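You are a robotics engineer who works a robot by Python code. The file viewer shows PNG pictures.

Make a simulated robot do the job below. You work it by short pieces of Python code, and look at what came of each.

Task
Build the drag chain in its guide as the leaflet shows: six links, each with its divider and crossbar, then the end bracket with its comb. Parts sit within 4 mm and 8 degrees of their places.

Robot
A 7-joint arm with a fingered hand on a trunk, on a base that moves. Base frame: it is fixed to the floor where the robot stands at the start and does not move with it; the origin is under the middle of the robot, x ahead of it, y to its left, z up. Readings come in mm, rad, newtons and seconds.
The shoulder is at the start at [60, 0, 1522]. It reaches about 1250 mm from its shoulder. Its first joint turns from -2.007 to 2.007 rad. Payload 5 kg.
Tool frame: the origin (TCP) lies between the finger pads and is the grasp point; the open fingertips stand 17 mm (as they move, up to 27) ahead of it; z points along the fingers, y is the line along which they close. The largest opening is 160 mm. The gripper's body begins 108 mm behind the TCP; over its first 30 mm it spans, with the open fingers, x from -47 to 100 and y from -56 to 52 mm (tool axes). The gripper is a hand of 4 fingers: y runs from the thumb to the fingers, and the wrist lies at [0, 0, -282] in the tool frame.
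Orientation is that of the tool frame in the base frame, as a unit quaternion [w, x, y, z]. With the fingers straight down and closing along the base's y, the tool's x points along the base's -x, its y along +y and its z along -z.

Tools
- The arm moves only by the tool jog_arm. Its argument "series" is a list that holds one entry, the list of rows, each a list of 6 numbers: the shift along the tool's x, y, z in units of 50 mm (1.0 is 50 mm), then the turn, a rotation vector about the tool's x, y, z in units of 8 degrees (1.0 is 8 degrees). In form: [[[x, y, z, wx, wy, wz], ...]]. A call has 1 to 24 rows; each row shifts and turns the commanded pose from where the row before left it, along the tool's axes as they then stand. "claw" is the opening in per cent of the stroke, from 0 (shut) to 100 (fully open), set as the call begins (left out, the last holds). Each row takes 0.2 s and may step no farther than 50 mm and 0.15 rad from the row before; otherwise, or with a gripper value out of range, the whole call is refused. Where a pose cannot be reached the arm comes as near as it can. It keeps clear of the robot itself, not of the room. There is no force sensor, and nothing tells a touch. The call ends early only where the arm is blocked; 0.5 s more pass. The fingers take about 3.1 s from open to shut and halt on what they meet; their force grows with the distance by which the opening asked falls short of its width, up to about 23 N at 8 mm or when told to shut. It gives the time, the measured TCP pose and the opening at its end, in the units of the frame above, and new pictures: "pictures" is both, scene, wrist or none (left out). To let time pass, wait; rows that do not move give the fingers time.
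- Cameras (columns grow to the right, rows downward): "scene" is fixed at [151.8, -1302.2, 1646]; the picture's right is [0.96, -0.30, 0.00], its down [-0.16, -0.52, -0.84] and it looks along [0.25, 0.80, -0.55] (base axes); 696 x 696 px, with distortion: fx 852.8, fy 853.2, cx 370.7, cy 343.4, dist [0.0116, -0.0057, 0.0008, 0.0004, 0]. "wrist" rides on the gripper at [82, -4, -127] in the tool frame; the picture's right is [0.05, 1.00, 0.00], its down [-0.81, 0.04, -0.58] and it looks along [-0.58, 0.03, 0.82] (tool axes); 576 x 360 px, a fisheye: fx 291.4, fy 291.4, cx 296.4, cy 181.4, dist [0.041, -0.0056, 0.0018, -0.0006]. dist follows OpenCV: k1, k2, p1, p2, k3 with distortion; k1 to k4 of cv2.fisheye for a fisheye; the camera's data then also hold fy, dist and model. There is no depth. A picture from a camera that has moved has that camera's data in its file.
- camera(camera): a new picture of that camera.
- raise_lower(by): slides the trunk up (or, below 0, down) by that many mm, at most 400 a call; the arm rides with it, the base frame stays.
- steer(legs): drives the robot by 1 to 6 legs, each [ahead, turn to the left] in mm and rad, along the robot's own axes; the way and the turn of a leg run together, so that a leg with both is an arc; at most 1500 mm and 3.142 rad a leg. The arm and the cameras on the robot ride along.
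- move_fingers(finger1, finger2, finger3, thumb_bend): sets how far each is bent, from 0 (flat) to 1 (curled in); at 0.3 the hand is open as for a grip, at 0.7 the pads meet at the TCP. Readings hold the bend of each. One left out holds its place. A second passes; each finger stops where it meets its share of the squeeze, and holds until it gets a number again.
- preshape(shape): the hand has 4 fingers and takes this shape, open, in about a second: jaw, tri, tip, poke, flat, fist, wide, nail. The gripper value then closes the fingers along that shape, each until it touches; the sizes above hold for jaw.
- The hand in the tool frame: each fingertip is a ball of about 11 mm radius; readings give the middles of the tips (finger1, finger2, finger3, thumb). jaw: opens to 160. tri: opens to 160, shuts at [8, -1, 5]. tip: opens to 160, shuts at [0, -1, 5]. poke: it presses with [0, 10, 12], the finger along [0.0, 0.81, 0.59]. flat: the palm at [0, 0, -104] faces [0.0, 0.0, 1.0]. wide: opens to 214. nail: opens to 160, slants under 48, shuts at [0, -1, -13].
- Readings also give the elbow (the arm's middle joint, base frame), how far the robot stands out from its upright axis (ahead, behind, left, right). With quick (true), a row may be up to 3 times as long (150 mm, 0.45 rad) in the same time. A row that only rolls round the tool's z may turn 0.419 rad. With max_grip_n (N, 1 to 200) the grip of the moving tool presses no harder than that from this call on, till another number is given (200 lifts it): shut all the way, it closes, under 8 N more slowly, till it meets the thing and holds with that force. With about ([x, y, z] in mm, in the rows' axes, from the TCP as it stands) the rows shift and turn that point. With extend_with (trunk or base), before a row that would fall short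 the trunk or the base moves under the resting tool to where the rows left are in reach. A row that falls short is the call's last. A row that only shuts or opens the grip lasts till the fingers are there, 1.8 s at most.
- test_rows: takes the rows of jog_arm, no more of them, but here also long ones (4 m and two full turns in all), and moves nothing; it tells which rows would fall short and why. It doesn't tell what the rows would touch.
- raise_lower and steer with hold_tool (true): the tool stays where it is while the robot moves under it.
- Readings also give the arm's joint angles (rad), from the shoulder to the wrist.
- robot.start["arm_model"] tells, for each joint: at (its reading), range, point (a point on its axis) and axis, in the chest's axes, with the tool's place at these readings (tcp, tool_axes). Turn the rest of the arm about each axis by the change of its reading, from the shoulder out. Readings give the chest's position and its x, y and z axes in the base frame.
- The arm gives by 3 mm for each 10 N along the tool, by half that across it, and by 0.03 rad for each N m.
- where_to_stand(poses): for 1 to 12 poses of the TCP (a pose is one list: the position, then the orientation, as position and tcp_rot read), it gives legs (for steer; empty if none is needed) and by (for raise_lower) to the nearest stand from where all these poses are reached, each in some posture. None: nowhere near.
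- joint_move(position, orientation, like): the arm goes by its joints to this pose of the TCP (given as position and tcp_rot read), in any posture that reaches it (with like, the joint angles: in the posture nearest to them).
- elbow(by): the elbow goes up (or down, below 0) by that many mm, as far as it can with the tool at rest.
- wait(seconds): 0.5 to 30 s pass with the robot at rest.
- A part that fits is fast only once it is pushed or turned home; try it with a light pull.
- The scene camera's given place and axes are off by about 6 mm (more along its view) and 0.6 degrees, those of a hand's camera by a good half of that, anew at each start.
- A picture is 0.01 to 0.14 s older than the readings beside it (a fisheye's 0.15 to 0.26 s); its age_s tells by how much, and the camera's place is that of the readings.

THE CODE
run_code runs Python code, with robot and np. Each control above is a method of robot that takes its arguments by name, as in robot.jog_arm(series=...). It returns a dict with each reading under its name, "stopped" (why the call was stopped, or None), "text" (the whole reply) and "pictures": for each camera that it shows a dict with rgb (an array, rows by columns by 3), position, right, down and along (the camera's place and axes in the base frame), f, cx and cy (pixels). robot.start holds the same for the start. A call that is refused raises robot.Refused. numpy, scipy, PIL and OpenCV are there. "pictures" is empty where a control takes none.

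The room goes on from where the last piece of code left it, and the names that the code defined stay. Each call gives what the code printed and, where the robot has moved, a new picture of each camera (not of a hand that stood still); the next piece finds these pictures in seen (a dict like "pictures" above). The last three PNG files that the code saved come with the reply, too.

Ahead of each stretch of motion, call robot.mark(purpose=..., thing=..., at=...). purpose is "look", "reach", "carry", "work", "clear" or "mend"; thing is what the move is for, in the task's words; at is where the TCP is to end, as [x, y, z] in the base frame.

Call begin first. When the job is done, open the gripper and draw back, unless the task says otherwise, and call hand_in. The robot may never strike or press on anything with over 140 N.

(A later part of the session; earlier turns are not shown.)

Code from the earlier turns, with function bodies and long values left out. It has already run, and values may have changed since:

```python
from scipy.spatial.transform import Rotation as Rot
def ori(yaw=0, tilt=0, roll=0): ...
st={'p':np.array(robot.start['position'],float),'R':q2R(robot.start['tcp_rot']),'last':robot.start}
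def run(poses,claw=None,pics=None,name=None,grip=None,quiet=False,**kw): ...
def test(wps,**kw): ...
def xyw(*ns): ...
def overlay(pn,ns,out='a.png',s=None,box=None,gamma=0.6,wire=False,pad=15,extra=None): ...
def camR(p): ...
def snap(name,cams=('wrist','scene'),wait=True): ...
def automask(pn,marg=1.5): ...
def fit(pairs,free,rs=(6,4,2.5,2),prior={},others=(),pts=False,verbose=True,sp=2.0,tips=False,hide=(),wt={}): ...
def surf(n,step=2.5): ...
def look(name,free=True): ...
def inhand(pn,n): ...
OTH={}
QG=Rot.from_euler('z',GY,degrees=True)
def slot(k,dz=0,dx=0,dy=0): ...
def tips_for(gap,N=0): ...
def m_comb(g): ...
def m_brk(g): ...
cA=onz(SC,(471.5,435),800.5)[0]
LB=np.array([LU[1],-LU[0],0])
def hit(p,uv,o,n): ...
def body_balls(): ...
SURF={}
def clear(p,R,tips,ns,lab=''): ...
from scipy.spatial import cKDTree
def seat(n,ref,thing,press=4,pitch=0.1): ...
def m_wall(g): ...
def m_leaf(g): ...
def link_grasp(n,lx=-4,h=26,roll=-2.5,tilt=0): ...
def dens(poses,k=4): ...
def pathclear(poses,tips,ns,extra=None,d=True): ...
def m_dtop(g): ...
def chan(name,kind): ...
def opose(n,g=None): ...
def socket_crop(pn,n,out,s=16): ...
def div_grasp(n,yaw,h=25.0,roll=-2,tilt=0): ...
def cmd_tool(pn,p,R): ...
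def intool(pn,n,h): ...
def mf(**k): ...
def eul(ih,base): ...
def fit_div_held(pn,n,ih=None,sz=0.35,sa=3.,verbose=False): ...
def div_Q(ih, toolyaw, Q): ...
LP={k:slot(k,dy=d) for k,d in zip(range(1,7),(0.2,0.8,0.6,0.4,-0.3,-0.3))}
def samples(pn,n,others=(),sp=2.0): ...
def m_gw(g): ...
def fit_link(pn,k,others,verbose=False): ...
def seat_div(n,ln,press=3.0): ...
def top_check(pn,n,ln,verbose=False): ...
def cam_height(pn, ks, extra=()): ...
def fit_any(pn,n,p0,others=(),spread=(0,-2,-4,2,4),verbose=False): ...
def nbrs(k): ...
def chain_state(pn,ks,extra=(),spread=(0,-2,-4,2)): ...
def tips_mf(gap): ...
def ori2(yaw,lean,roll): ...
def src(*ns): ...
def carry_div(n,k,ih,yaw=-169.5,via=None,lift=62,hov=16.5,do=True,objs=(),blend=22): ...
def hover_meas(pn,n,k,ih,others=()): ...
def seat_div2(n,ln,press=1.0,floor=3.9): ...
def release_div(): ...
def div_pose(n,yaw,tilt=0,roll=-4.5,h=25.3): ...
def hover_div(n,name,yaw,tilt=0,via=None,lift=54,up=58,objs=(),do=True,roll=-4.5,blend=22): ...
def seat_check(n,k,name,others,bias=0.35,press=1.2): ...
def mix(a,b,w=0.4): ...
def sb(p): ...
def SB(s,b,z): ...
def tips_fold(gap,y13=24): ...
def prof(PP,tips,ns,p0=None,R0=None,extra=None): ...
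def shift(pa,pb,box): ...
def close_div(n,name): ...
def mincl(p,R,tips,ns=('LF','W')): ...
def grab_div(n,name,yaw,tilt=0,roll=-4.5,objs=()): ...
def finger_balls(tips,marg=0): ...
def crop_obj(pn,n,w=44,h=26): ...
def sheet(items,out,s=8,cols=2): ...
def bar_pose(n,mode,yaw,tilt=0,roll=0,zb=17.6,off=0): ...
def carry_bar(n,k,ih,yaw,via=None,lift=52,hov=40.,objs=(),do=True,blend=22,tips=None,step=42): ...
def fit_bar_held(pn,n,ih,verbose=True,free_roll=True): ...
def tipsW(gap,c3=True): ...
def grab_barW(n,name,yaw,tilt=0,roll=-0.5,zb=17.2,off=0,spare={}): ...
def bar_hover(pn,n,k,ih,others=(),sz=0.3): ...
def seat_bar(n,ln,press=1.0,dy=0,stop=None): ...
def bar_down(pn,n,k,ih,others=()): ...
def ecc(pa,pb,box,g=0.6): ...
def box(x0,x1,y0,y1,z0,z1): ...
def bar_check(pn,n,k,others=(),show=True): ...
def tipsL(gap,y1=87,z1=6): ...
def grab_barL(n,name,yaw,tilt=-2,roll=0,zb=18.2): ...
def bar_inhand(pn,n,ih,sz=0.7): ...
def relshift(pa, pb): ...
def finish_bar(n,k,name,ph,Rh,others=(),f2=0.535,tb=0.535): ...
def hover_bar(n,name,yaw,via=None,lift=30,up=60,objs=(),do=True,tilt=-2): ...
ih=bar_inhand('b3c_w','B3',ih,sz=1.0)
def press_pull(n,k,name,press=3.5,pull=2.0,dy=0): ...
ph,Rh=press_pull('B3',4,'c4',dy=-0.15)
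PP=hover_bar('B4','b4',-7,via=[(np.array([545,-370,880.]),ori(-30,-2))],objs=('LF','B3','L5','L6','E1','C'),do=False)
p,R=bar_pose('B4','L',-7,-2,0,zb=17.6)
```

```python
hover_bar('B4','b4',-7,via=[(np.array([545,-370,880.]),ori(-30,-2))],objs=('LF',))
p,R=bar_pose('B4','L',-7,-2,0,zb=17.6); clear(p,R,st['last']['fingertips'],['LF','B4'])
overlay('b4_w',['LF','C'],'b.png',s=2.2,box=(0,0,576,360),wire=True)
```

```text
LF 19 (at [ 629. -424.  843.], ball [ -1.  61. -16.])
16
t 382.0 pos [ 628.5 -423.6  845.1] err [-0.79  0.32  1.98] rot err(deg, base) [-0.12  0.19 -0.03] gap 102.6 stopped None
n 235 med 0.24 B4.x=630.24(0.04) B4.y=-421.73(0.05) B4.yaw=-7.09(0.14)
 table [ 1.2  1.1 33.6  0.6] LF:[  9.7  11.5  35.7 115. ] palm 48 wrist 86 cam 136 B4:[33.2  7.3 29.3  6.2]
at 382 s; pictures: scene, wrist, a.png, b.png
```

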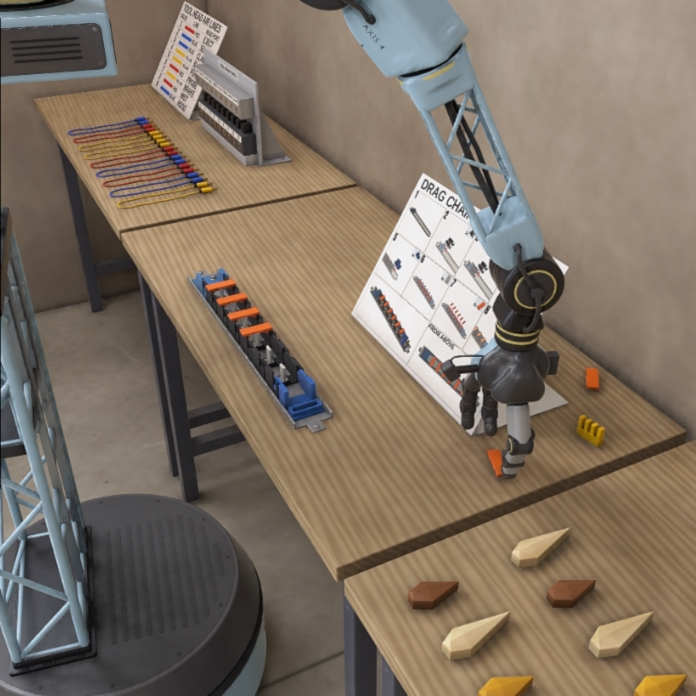

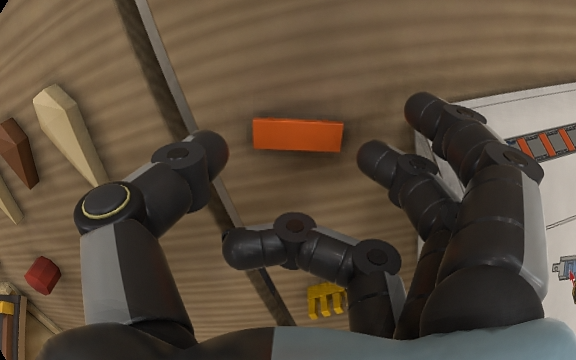

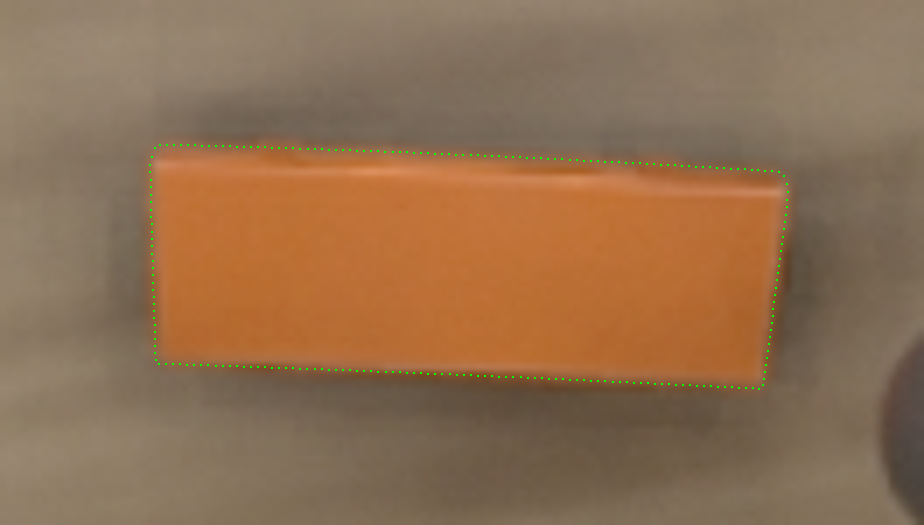

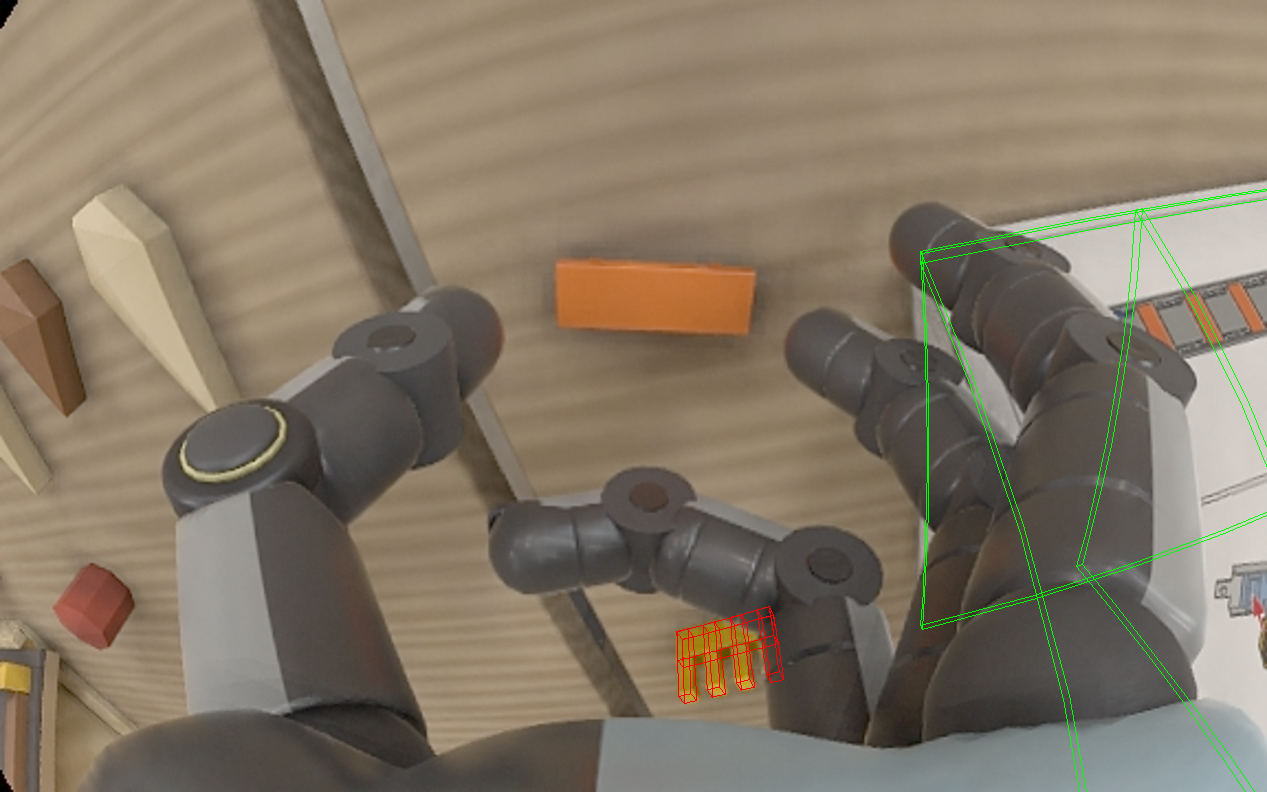

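```python
ih=grab_barL('B4','b4',-7,zb=17.7)
print(shift('c4d_s','b4c_s',(370,200,440,330)))
```

```text
t 383.5 pos [ 630.9 -420.9  819. ] err [-0.2   0.36  2.33] rot err(deg, base) [-0.04  0.14  0.03] gap 102.6 stopped None
bend [0.42, 0.56, 0.92, 0.57] tips [[30.5, 67.0, 6.5], [-0.3, 38.9, 7.1], [-30.0, -22.3, -35.4], [-0.3, -36.7, 3.3]] t 384.8
err z free 2.0 now 4.2
n 229 med 0.15 B4.x=631.03(0.03) B4.y=-423.71(0.07) B4.yaw=-7.77(0.11)
[-0.96 -2.49 20.2 ] [-0.79 -1.98  0.13] [[30.5, 67.0, 6.5], [0.1, 34.3, 7.3], [-30.0, -22.3, -35.4], [0.5, -42.4, 6.3]]
(array([0.01, 0.  ], dtype=float32), 0.999)
at 386 s; pictures: scene, wrist, a.png
```

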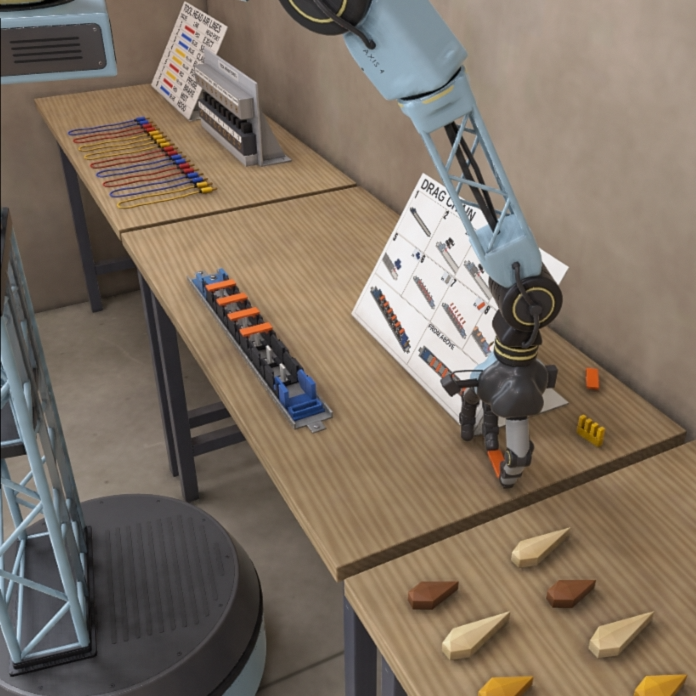

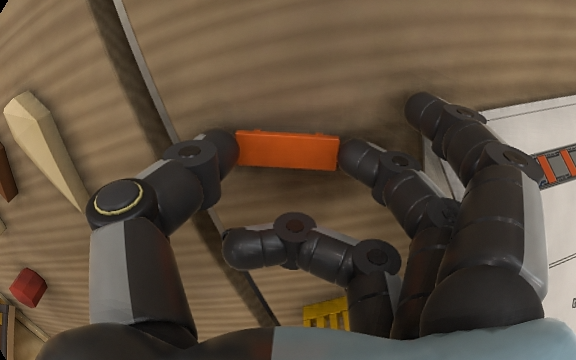

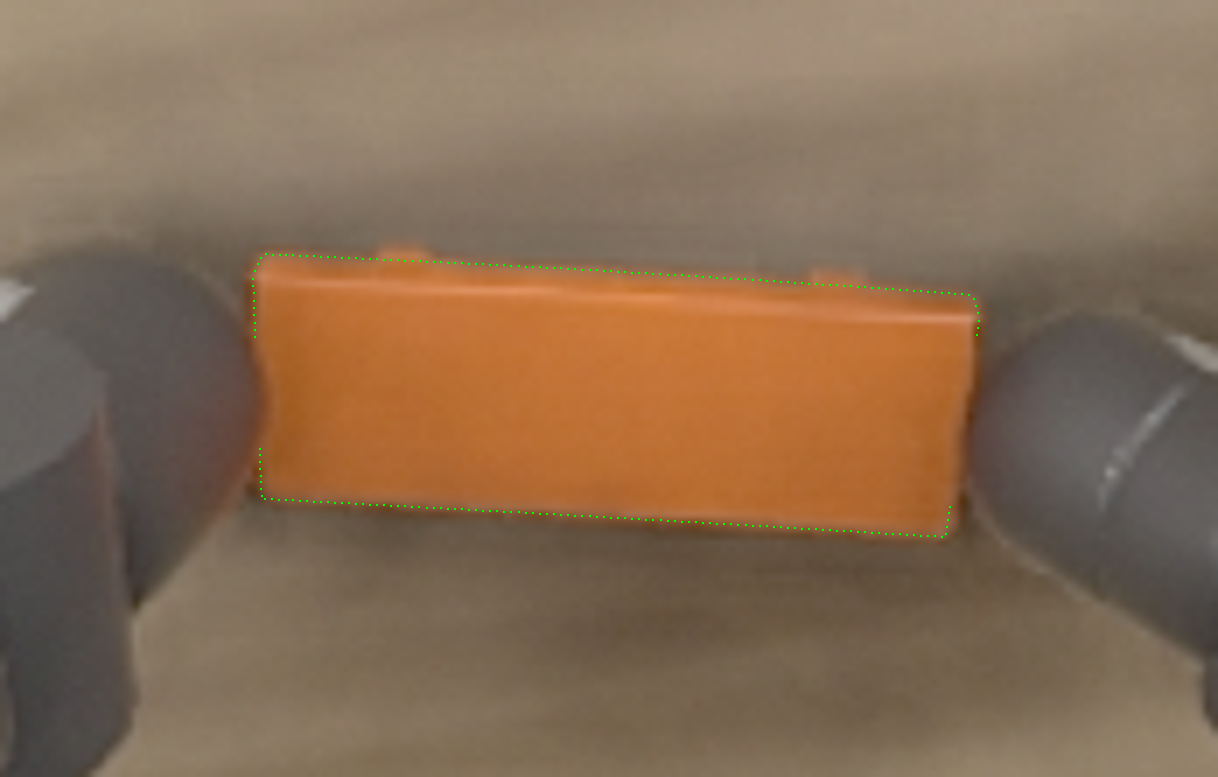

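```python
for i in range(3):
    st['last']=robot.wait(seconds=0.5); print(st['last']['fingertips'],st['last']['bend'],np.array(st['last']['position'])-st['p'])
look('b4d',free=False); automask('b4d_w',0.3); OTH[('b4d_w','B4')]=()
fit([('b4d_w','B4')],xyw('B4'),rs=(4,3,2),sp=1.0); ih=inhand('b4d_w','B4'); print(ih[0]); overlay('b4d_w',['B4'],'a.png',s=7,pad=35)
```

```text
[[30.5, 67.0, 6.5], [0.1, 34.3, 7.3], [-30.0, -22.3, -35.4], [0.6, -38.2, 2.1]] [0.42, 0.58, 0.92, 0.55] [0.2  0.86 3.33]
[[30.5, 67.0, 6.5], [0.1, 34.3, 7.3], [-30.0, -22.3, -35.4], [-0.1, -40.5, 4.9]] [0.42, 0.58, 0.92, 0.57] [0.1  1.46 2.73]
[[30.5, 67.0, 6.5], [0.1, 32.9, 6.5], [-30.0, -22.3, -35.4], [0.4, -40.5, 2.6]] [0.42, 0.59, 0.92, 0.54] [-0.7  -0.04  2.03]
n 211 med 0.17 B4.x=630.45(0.03) B4.y=-423.81(0.11) B4.yaw=-6.42(0.11)
[-0.74 -2.77 18.5 ]
at 388 s; pictures: scene, wrist, a.png
```

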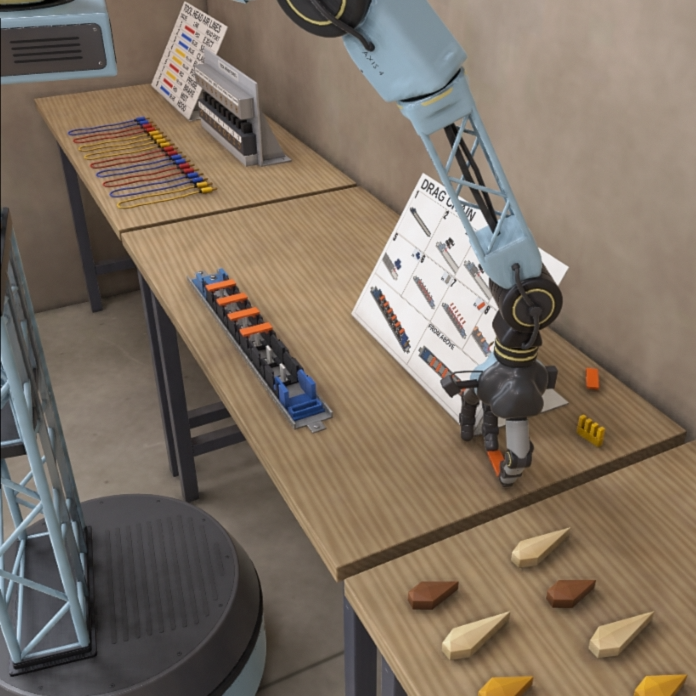

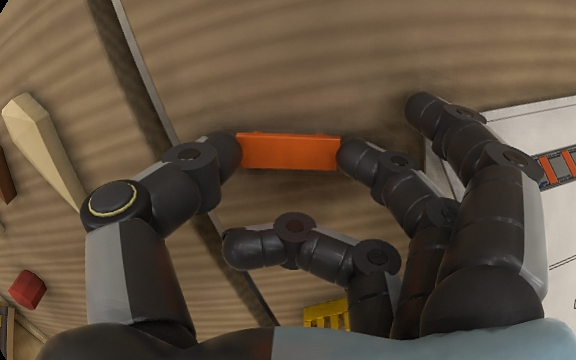

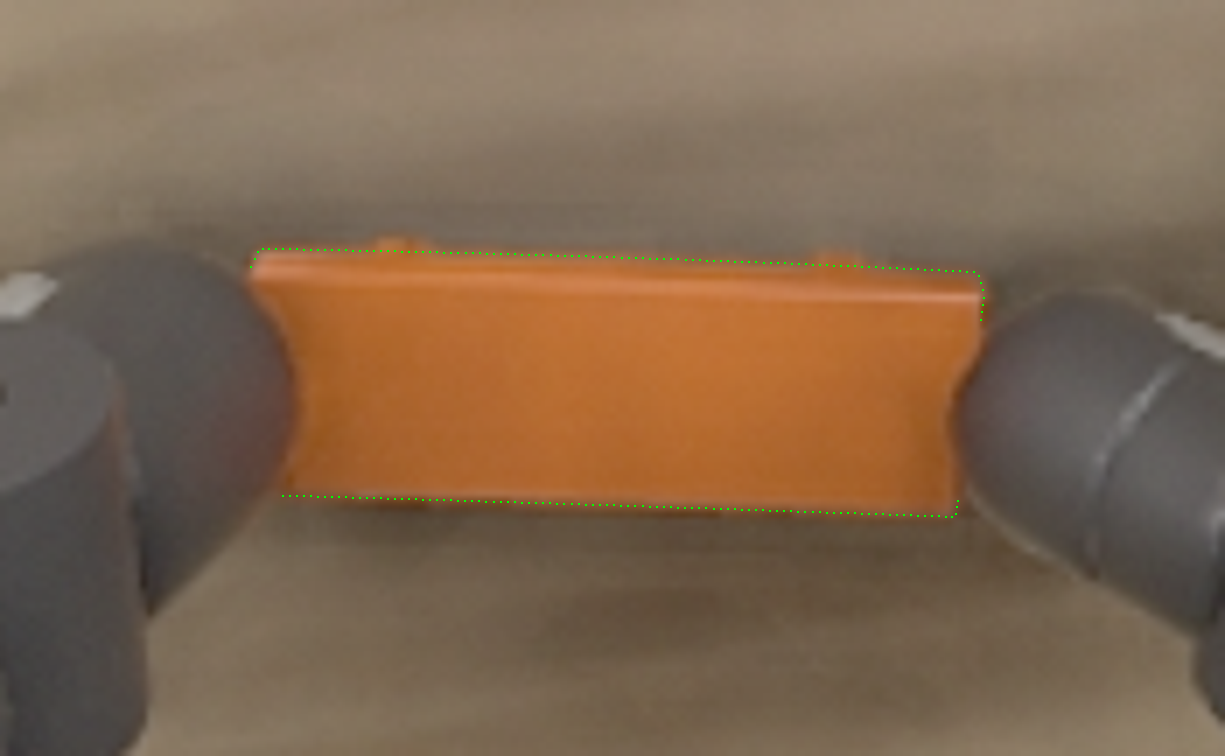

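```python
for i in range(4):
    st['last']=robot.wait(seconds=0.5); print(st['last']['time'],st['last']['fingertips'],st['last']['bend'],np.array(st['last']['position'])-st['p'])
snap('b4e',wait=False)
sheet([(k,(210,115,370,185)) for k in('b4d_w','b4e_w')],'c.png',s=7,cols=1)
```

```text
388.1 [[30.5, 67.0, 6.5], [-0.5, 34.3, 6.8], [-30.0, -22.3, -35.4], [0.5, -39.3, 2.9]] [0.42, 0.58, 0.92, 0.56] [-0.6   0.06  2.23]
388.6 [[30.5, 67.0, 6.5], [-0.5, 34.3, 6.8], [-30.0, -22.3, -35.4], [0.5, -39.3, 2.9]] [0.42, 0.58, 0.92, 0.56] [-0.6   0.06  2.23]
389.1 [[30.5, 67.0, 6.5], [-0.5, 34.3, 6.8], [-30.0, -22.3, -35.4], [0.5, -39.3, 2.9]] [0.42, 0.58, 0.92, 0.56] [-0.6   0.06  2.23]
389.6 [[30.5, 67.0, 6.5], [-0.5, 34.3, 6.8], [-30.0, -22.3, -35.4], [0.5, -39.3, 2.9]] [0.42, 0.58, 0.92, 0.56] [-0.6   0.06  2.23]
at 390 s; pictures: scene, wrist, c.png
```

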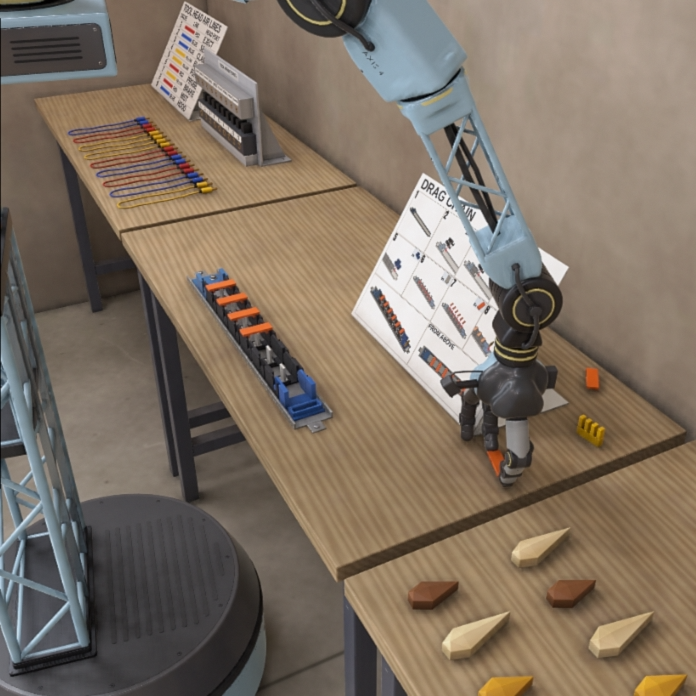

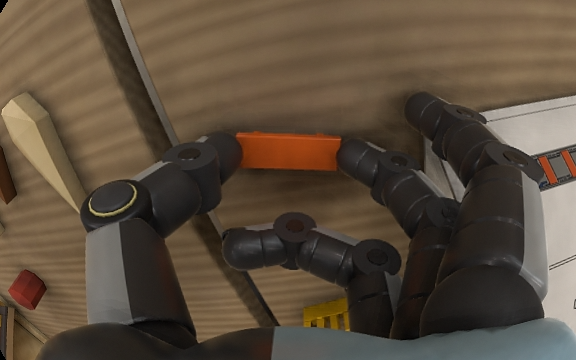

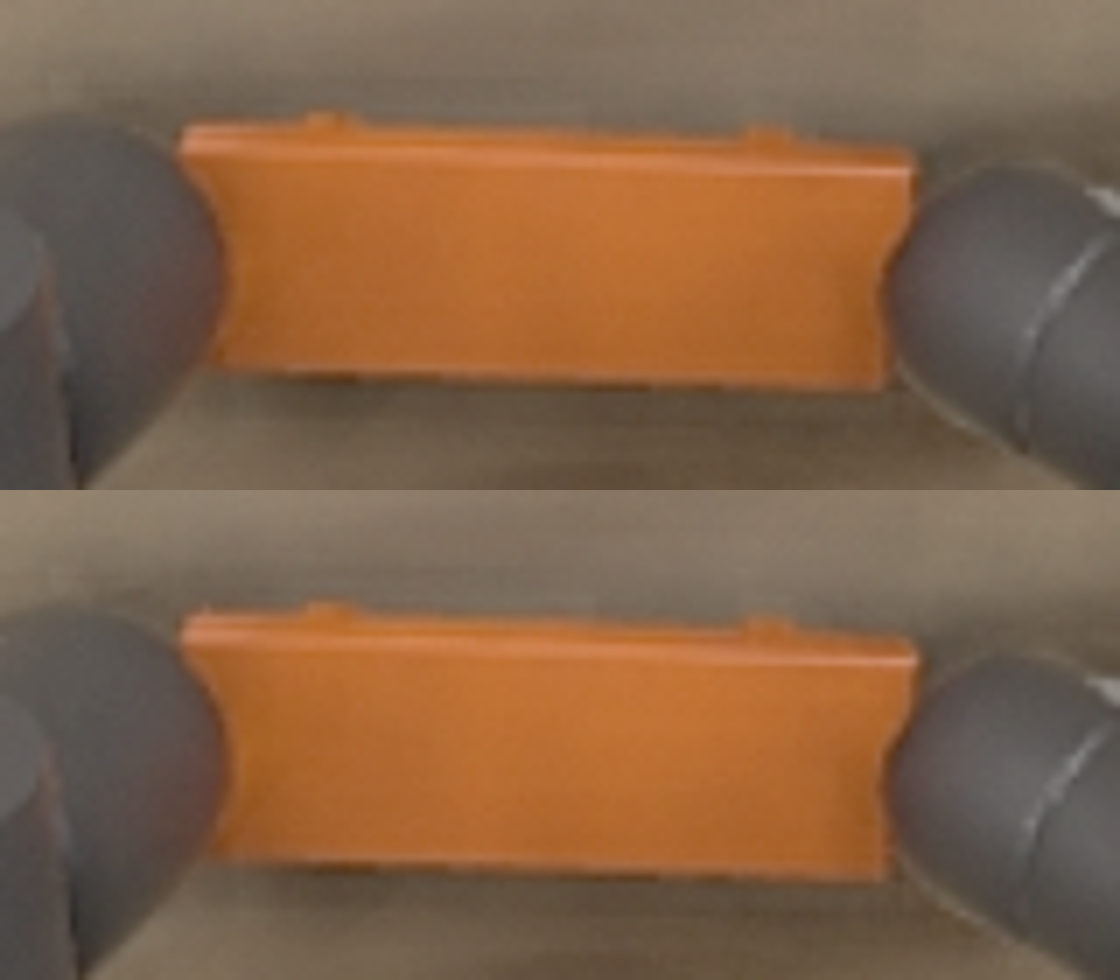

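```python
robot.mark(purpose='carry',thing='crossbar',at=(LP[5]+[0,0,49]).tolist())
p0=st['p'].copy(); R0=st['R']
run([(p0+[0,0,d],R0) for d in(4,11)]); look('b4f'); print(st['last']['fingertips'])
ih=bar_inhand('b4f_w','B4',ih,sz=1.0)
sheet([(k,(210,115,370,185)) for k in('b4e_w','b4f_w')],'c.png',s=7,cols=1)
for k in(5,6,7): LP[k]=LP[k]+QG.apply([-1.0,0,0])
LP[3]=slot(3,0,-1.0,0.5); LP[4]=slot(4,0,-1.3,0.9)
PP=carry_bar('B4',5,ih,-79.5,via=[(st['p']+[0,-4,46],st['R']),(np.array([545,-370,880.]),ori(-30,-2))],lift=0,objs=('LF','E1','L5','L6','B3'),blend=25,do=False)
```

```text
t 390.3 pos [ 630.1 -420.9  830.9] err [-1.    0.36  3.23] rot err(deg, base) [-0.27  0.04  0.03] gap 94.9 stopped None
[[30.5, 67.0, 6.5], [-0.5, 34.3, 6.8], [-30.0, -22.3, -35.4], [0.5, -39.3, 2.9]]
n 267 med 0.08 B4.x=630.42(0.23) B4.y=-423.57(0.16) B4.z=9.94(0.34) B4.yaw=-6.51(0.50) B4.pitch=0.66(0.53) B4.roll=-0.72(0.92)
[-0.92 -2.32 19.22] [ 0.52 -1.33 -0.87]
LF 17 (at [ 631. -422.  833.], ball [30. 67.  6.]); E1 21 (at [ 415. -151.  880.], ball [ -1. -22.  13.]); L5 1 (at [359. -56. 860.], ball [-1. 18. 14.]); L6 16 (at [359. -56. 860.], ball [-1. 18. 14.]); B3 37 (at [359. -56. 860.], ball [30. 67.  6.])
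16 rows; P [358.79 -56.32 860.47] yaw [-79.97   1.34   0.86]
at 391 s; pictures: scene, wrist, c.png
```

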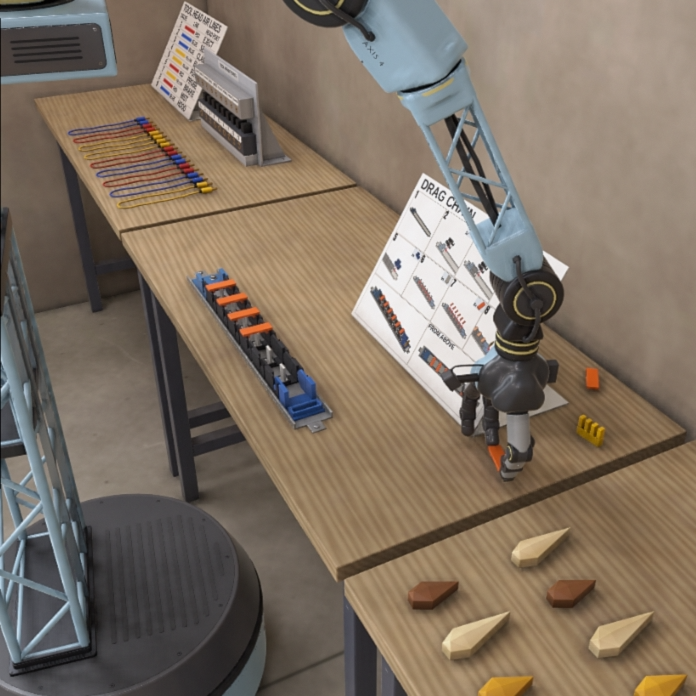

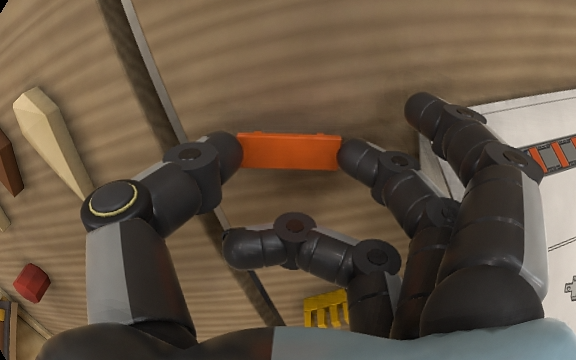

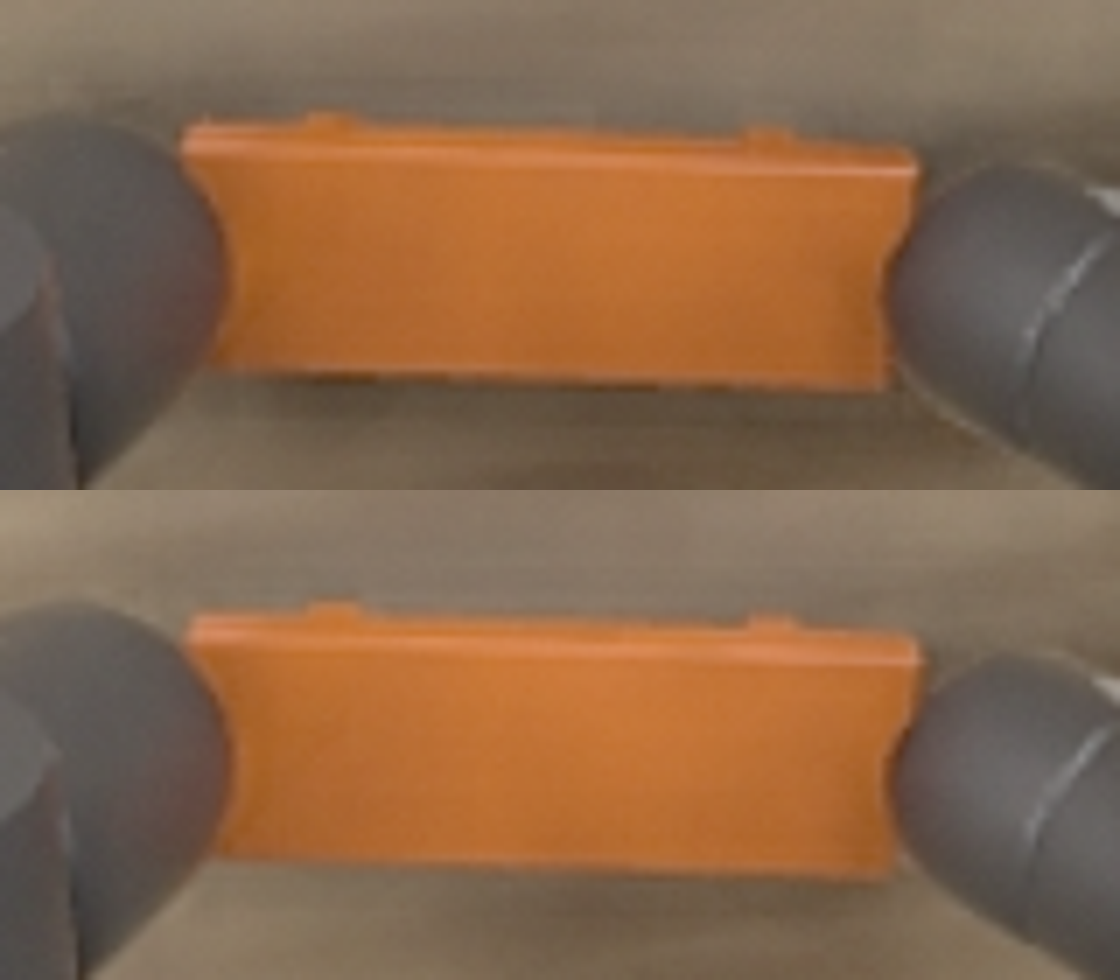

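```python
PP=carry_bar('B4',5,ih,-79.5,via=[(st['p']+[0,-4,46],st['R']),(np.array([545,-370,880.]),ori(-30,-2))],lift=0,blend=25)
look('c5'); ih2=bar_hover('c5_w','B4',5,ih,('B3','B2','D2','D3')); print(st['last']['fingertips'])
```

```text
16 rows; P [358.79 -56.32 860.47] yaw [-79.97   1.34   0.86]
t 394.4 pos [360.  -56.  862.7] err [1.21 0.32 2.23] rot err(deg, base) [-0.21  0.15  0.05] gap 94.8 stopped None
n 268 med 0.11 B4.x=357.60(0.16) B4.y=-57.34(0.17) B4.z=42.69(0.24) B4.yaw=-79.72(0.48) B4.pitch=-0.74(0.53) B4.roll=-0.65(0.91)
inhand [-0.76 -2.25 19.18] [ 0.26 -1.98 -1.37]
n 118 med 0.21 L5.x=357.65(0.13) L5.y=-56.35(0.06) L5.yaw=-80.44(0.23)
link vs LP [0.47 0.8  0.  ] rel [ 0.96 -0.23 40.41] [-0.25 -0.74 -0.65]
[[30.5, 67.0, 6.5], [-0.5, 34.3, 6.8], [-30.0, -22.3, -35.4], [0.5, -39.3, 2.9]]
at 395 s; pictures: scene, wrist, a.png
```

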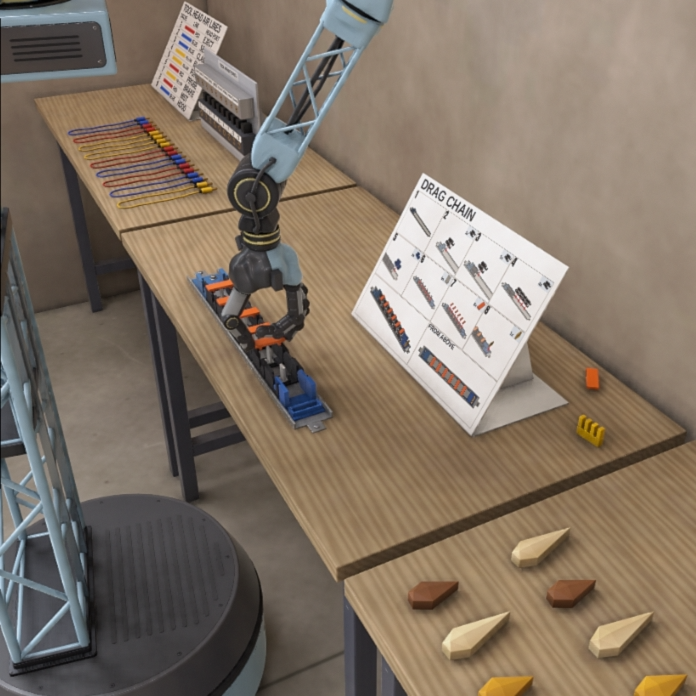

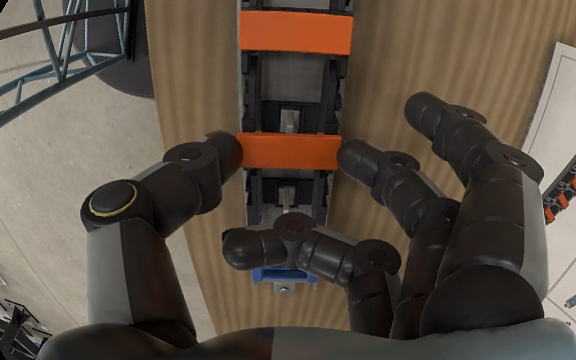

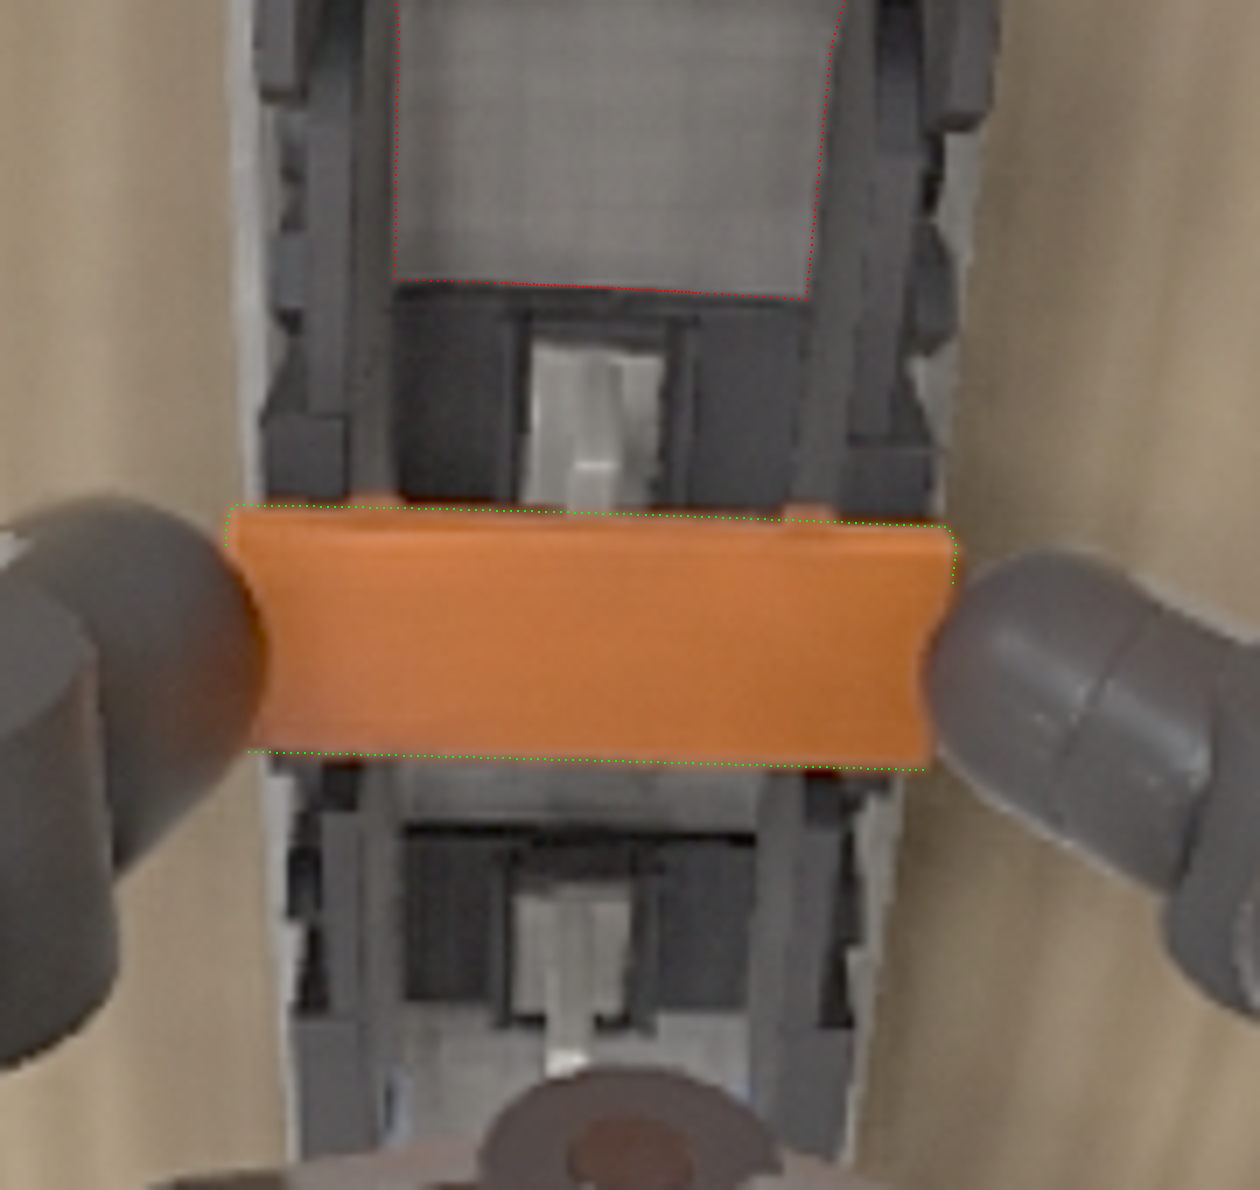

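```python
ph,Rh=press_pull('B4',5,'c5',dy=0.0)
```

```text
t 396.3 pos [358.2 -56.  848.9] err [-0.49 -0.41  3.32] rot err(deg, base) [-0.1   0.01 -0.05] gap 94.6 stopped None
[358.8, -55.1, 852.3] [[30.5, 67.0, 6.5], [-0.5, 34.3, 6.8], [-30.0, -22.3, -35.4], [0.5, -39.3, 2.9]]
at 398 s; pictures: scene, wrist, c.png
```

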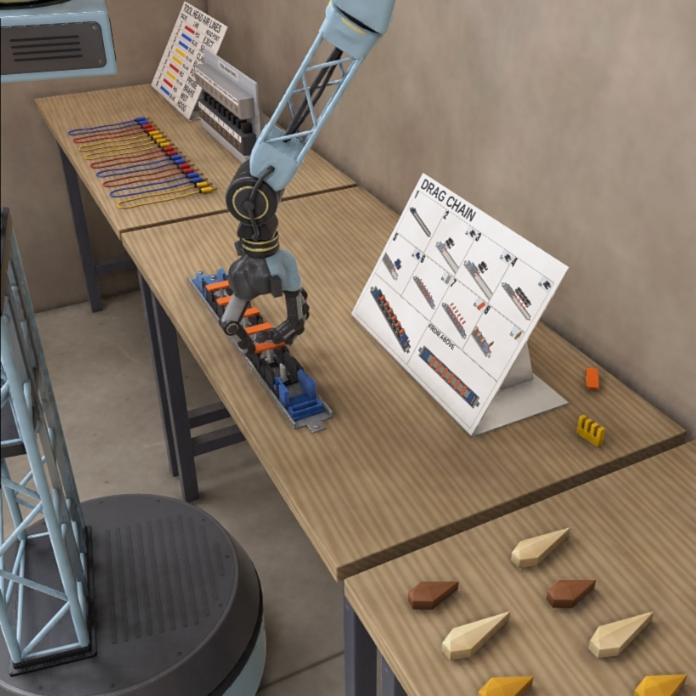

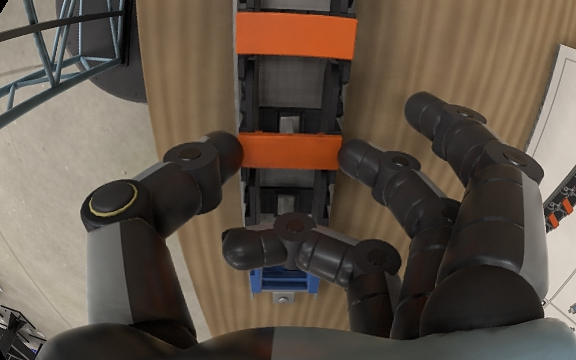

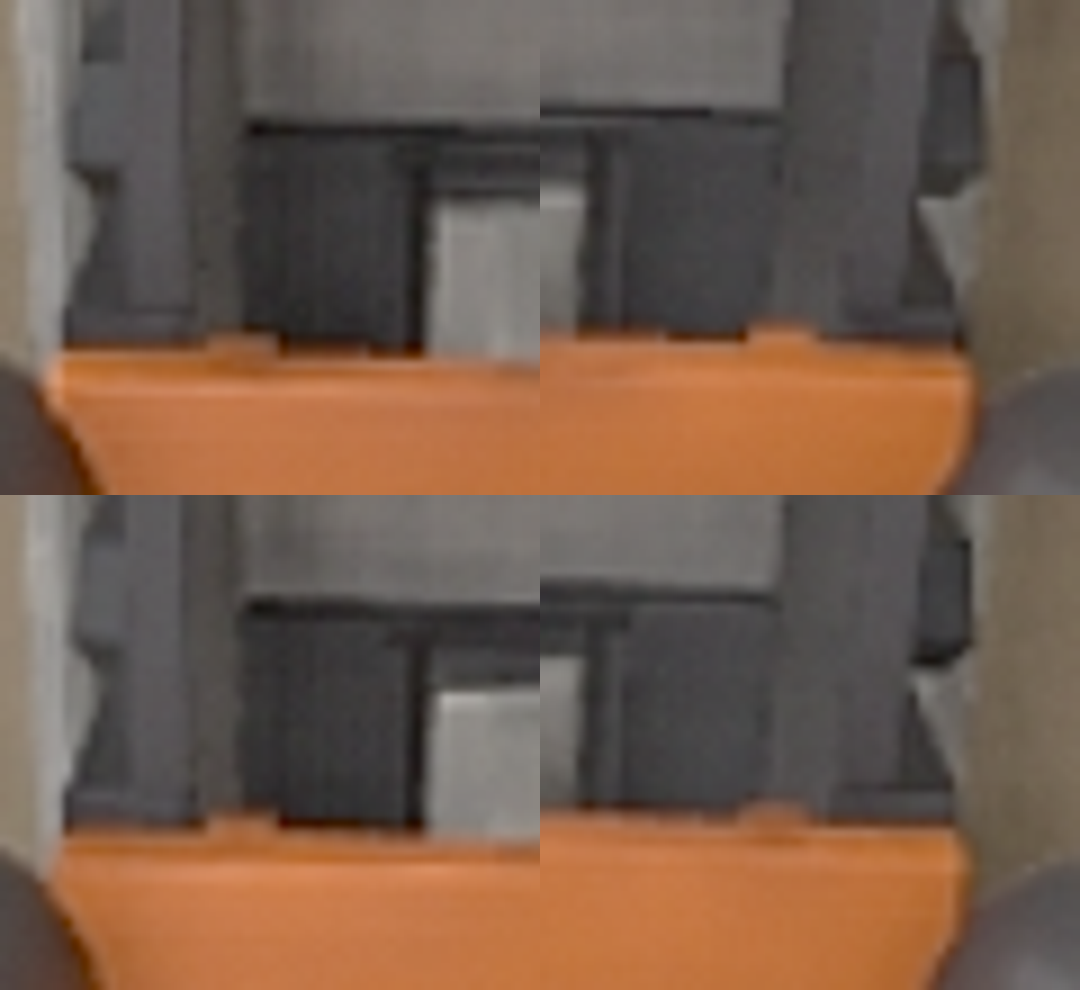

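```python
finish_bar('B4',5,'c5',ph,Rh,('B3','B2','D2','D3'))
OTH[('b6_w','B5')]=(); fit([('b6_w','B5'),('b6c_w','B5'),('b6d_w','B5')],xyw('B5'),rs=(4,3,2),sp=1.0); print(sb(opose('B5')[0]))
for n in('LF','W'):
    if n not in SURF: SURF[n]=cKDTree(surf(n,4))
SURF['C']=cKDTree(surf('C',2))
def tip1(b):
    return [30,np.interp(b,[0,.09,.19,.3,.42,.63],[126,116.5,104,91,67,25]),np.interp(b,[0,.09,.19,.3,.42,.63],[-16,-10,-3,6,6.5,6.5])]
def evalg(p,R,tips):
    B=finger_balls(tips); nf=len(B); B=B+body_balls(); C=np.array([b[0] for b in B]); r=np.array([b[1] for b in B]); X=p+R.apply(C)
    bb=(X[:,:2]-np.array(cA)[:2])@LB[:2]
    w=(317-bb-r); l=SURF['LF'].query(X)[0]-r; c=SURF['C'].query(X)[0]-r; t=(X[:21,2]-r[:21]-800.3).min()
    return w.min(),l.min(),c.min(),t,C[w.argmin()].round(),C[l.argmin()].round()
res=[]
for mode,gap,yaws in(('L',64,(-28,-208)),('W',29,(62,-118))):
  for yaw in yaws:
    for dyaw in ((-6,0,6) if mode=='L' else (-14,-7,0,7,14)):
      for tilt in(-24,-16,-8,0,8,16,24):
        for roll in(-4,0,4):
          for off in((0,) if mode=='L' else (-6,0,6)):
            for b1 in(0,0.19,0.42,0.6):
                p,R=bar_pose('B5',mode,yaw,tilt,roll,zb=18,off=off); c=p+R.apply([0,0,5.5]); R=Rot.from_euler('z',dyaw,degrees=True)*R; p=c-R.apply([0,0,5.5])
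                tips=[tip1(b1),[0,gap/2+11,6.5],[-30,-23,-35],[0,-gap/2-13,4.2]]
                e=evalg(p,R,tips)
                if e[3]>-0.5: res.append((round(min(e[:3]),1),mode,yaw,dyaw,tilt,roll,off,b1,np.round(e[:4],1),e[4],e[5]))
res.sort(key=lambda x:-x[0])
for key in(('L',-28),('L',-208),('W',62),('W',-118)):
    for r in [x for x in res if x[1:3]==key][:4]: print(r)
```

```text
bend [0.42, 0.53, 0.92, 0.53] tips [[30.5, 67.0, 6.5], [-0.7, 45.3, 7.1], [-30.0, -22.3, -35.4], [0.1, -46.6, 4.3]] t 399.9
B4 if seated: along 0.49 lateral 0.03 yaw -0.27 link vs LP [ 0.29 -0.39]
n 645 med 0.27 B5.x=875.36(0.03) B5.y=-267.45(0.04) B5.yaw=-27.95(0.10)
[ 25.53 261.66]
(np.float64(0.5), 'L', -28, 6, 8, -4, 0, 0, array([ 2.1,  0.5, 62.4, 27.3]), array([-30.,  42., -53.]), array([   0.,    0., -282.]))
(np.float64(0.5), 'L', -28, 6, 8, -4, 0, 0.19, array([ 2.1,  0.5, 62.4, 12.9]), array([-30.,  42., -53.]), array([   0.,    0., -282.]))
(np.float64(0.5), 'L', -28, 6, 8, -4, 0, 0.42, array([ 2.1,  0.5, 62.4,  1. ]), array([-30.,  42., -53.]), array([   0.,    0., -282.]))
(np.float64(0.2), 'L', -28, 0, 8, -4, 0, 0.19, array([ 0.2,  1.1, 61.1, 12.9]), array([-30.,  42., -53.]), array([   0.,    0., -282.]))
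(np.float64(-8.0), 'L', -208, -6, -16, -4, 0, 0, array([-8. , -1.3, 24.3, 38.9]), array([  84.,   -4., -131.]), array([   0.,    0., -282.]))
(np.float64(-8.0), 'L', -208, -6, -16, -4, 0, 0.19, array([-8. , -1.3, 39.8, 24.9]), array([  84.,   -4., -131.]), array([   0.,    0., -282.]))
(np.float64(-8.0), 'L', -208, -6, -16, -4, 0, 0.42, array([-8. , -1.3, 64. , 13.3]), array([  84.,   -4., -131.]), array([   0.,    0., -282.]))
(np.float64(-8.0), 'L', -208, -6, -16, -4, 0, 0.6, array([-8. , -1.3, 72.2, 10.9]), array([  84.,   -4., -131.]), array([   0.,    0., -282.]))
(np.float64(4.2), 'W', 62, 7, 24, 0, -6, 0, array([ 4.2,  6.5, 53. ,  9. ]), array([  0., -58., -57.]), array([ 30., 126., -16.]))
(np.float64(2.5), 'W', 62, 0, 24, -4, -6, 0, array([ 6.4,  2.5, 50.3, 16.9]), array([  0., -58., -57.]), array([ 30., 126., -16.]))
(np.float64(1.7), 'W', 62, 0, 16, -4, -6, 0.19, array([ 1.7,  5.8, 70.4,  8.4]), array([  0., -58., -57.]), array([ 30., 104.,  -3.]))
(np.float64(1.2), 'W', 62, 0, 24, -4, -6, 0.19, array([ 6.4,  1.2, 50.3,  3.7]), array([  0., -58., -57.]), array([ 30., 104.,  -3.]))
(np.float64(-1.9), 'W', -118, -14, -24, 4, -6, 0.6, array([-1.9, -0.6, 68.1, 10.8]), array([ 30.,  50., -13.]), array([   0.,    0., -282.]))
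(np.float64(-4.6), 'W', -118, -14, -16, 4, -6, 0.6, array([-4.6,  1.8, 82.9,  6.8]), array([ 30.,  50., -13.]), array([   0.,    0., -282.]))
(np.float64(-4.9), 'W', -118, -7, -24, 4, -6, 0.6, array([-4.9, 11.8, 69.6, 10.8]), array([ 30.,  50., -13.]), array([   0.,    0., -282.]))
(np.float64(-4.9), 'W', -118, 7, -24, -4, -6, 0.6, array([-4.9,  2. , 71.4, 14.8]), array([ 30.,  50., -13.]), array([   0.,    0., -282.]))
at 400 s; pictures: scene, wrist, b.png
```

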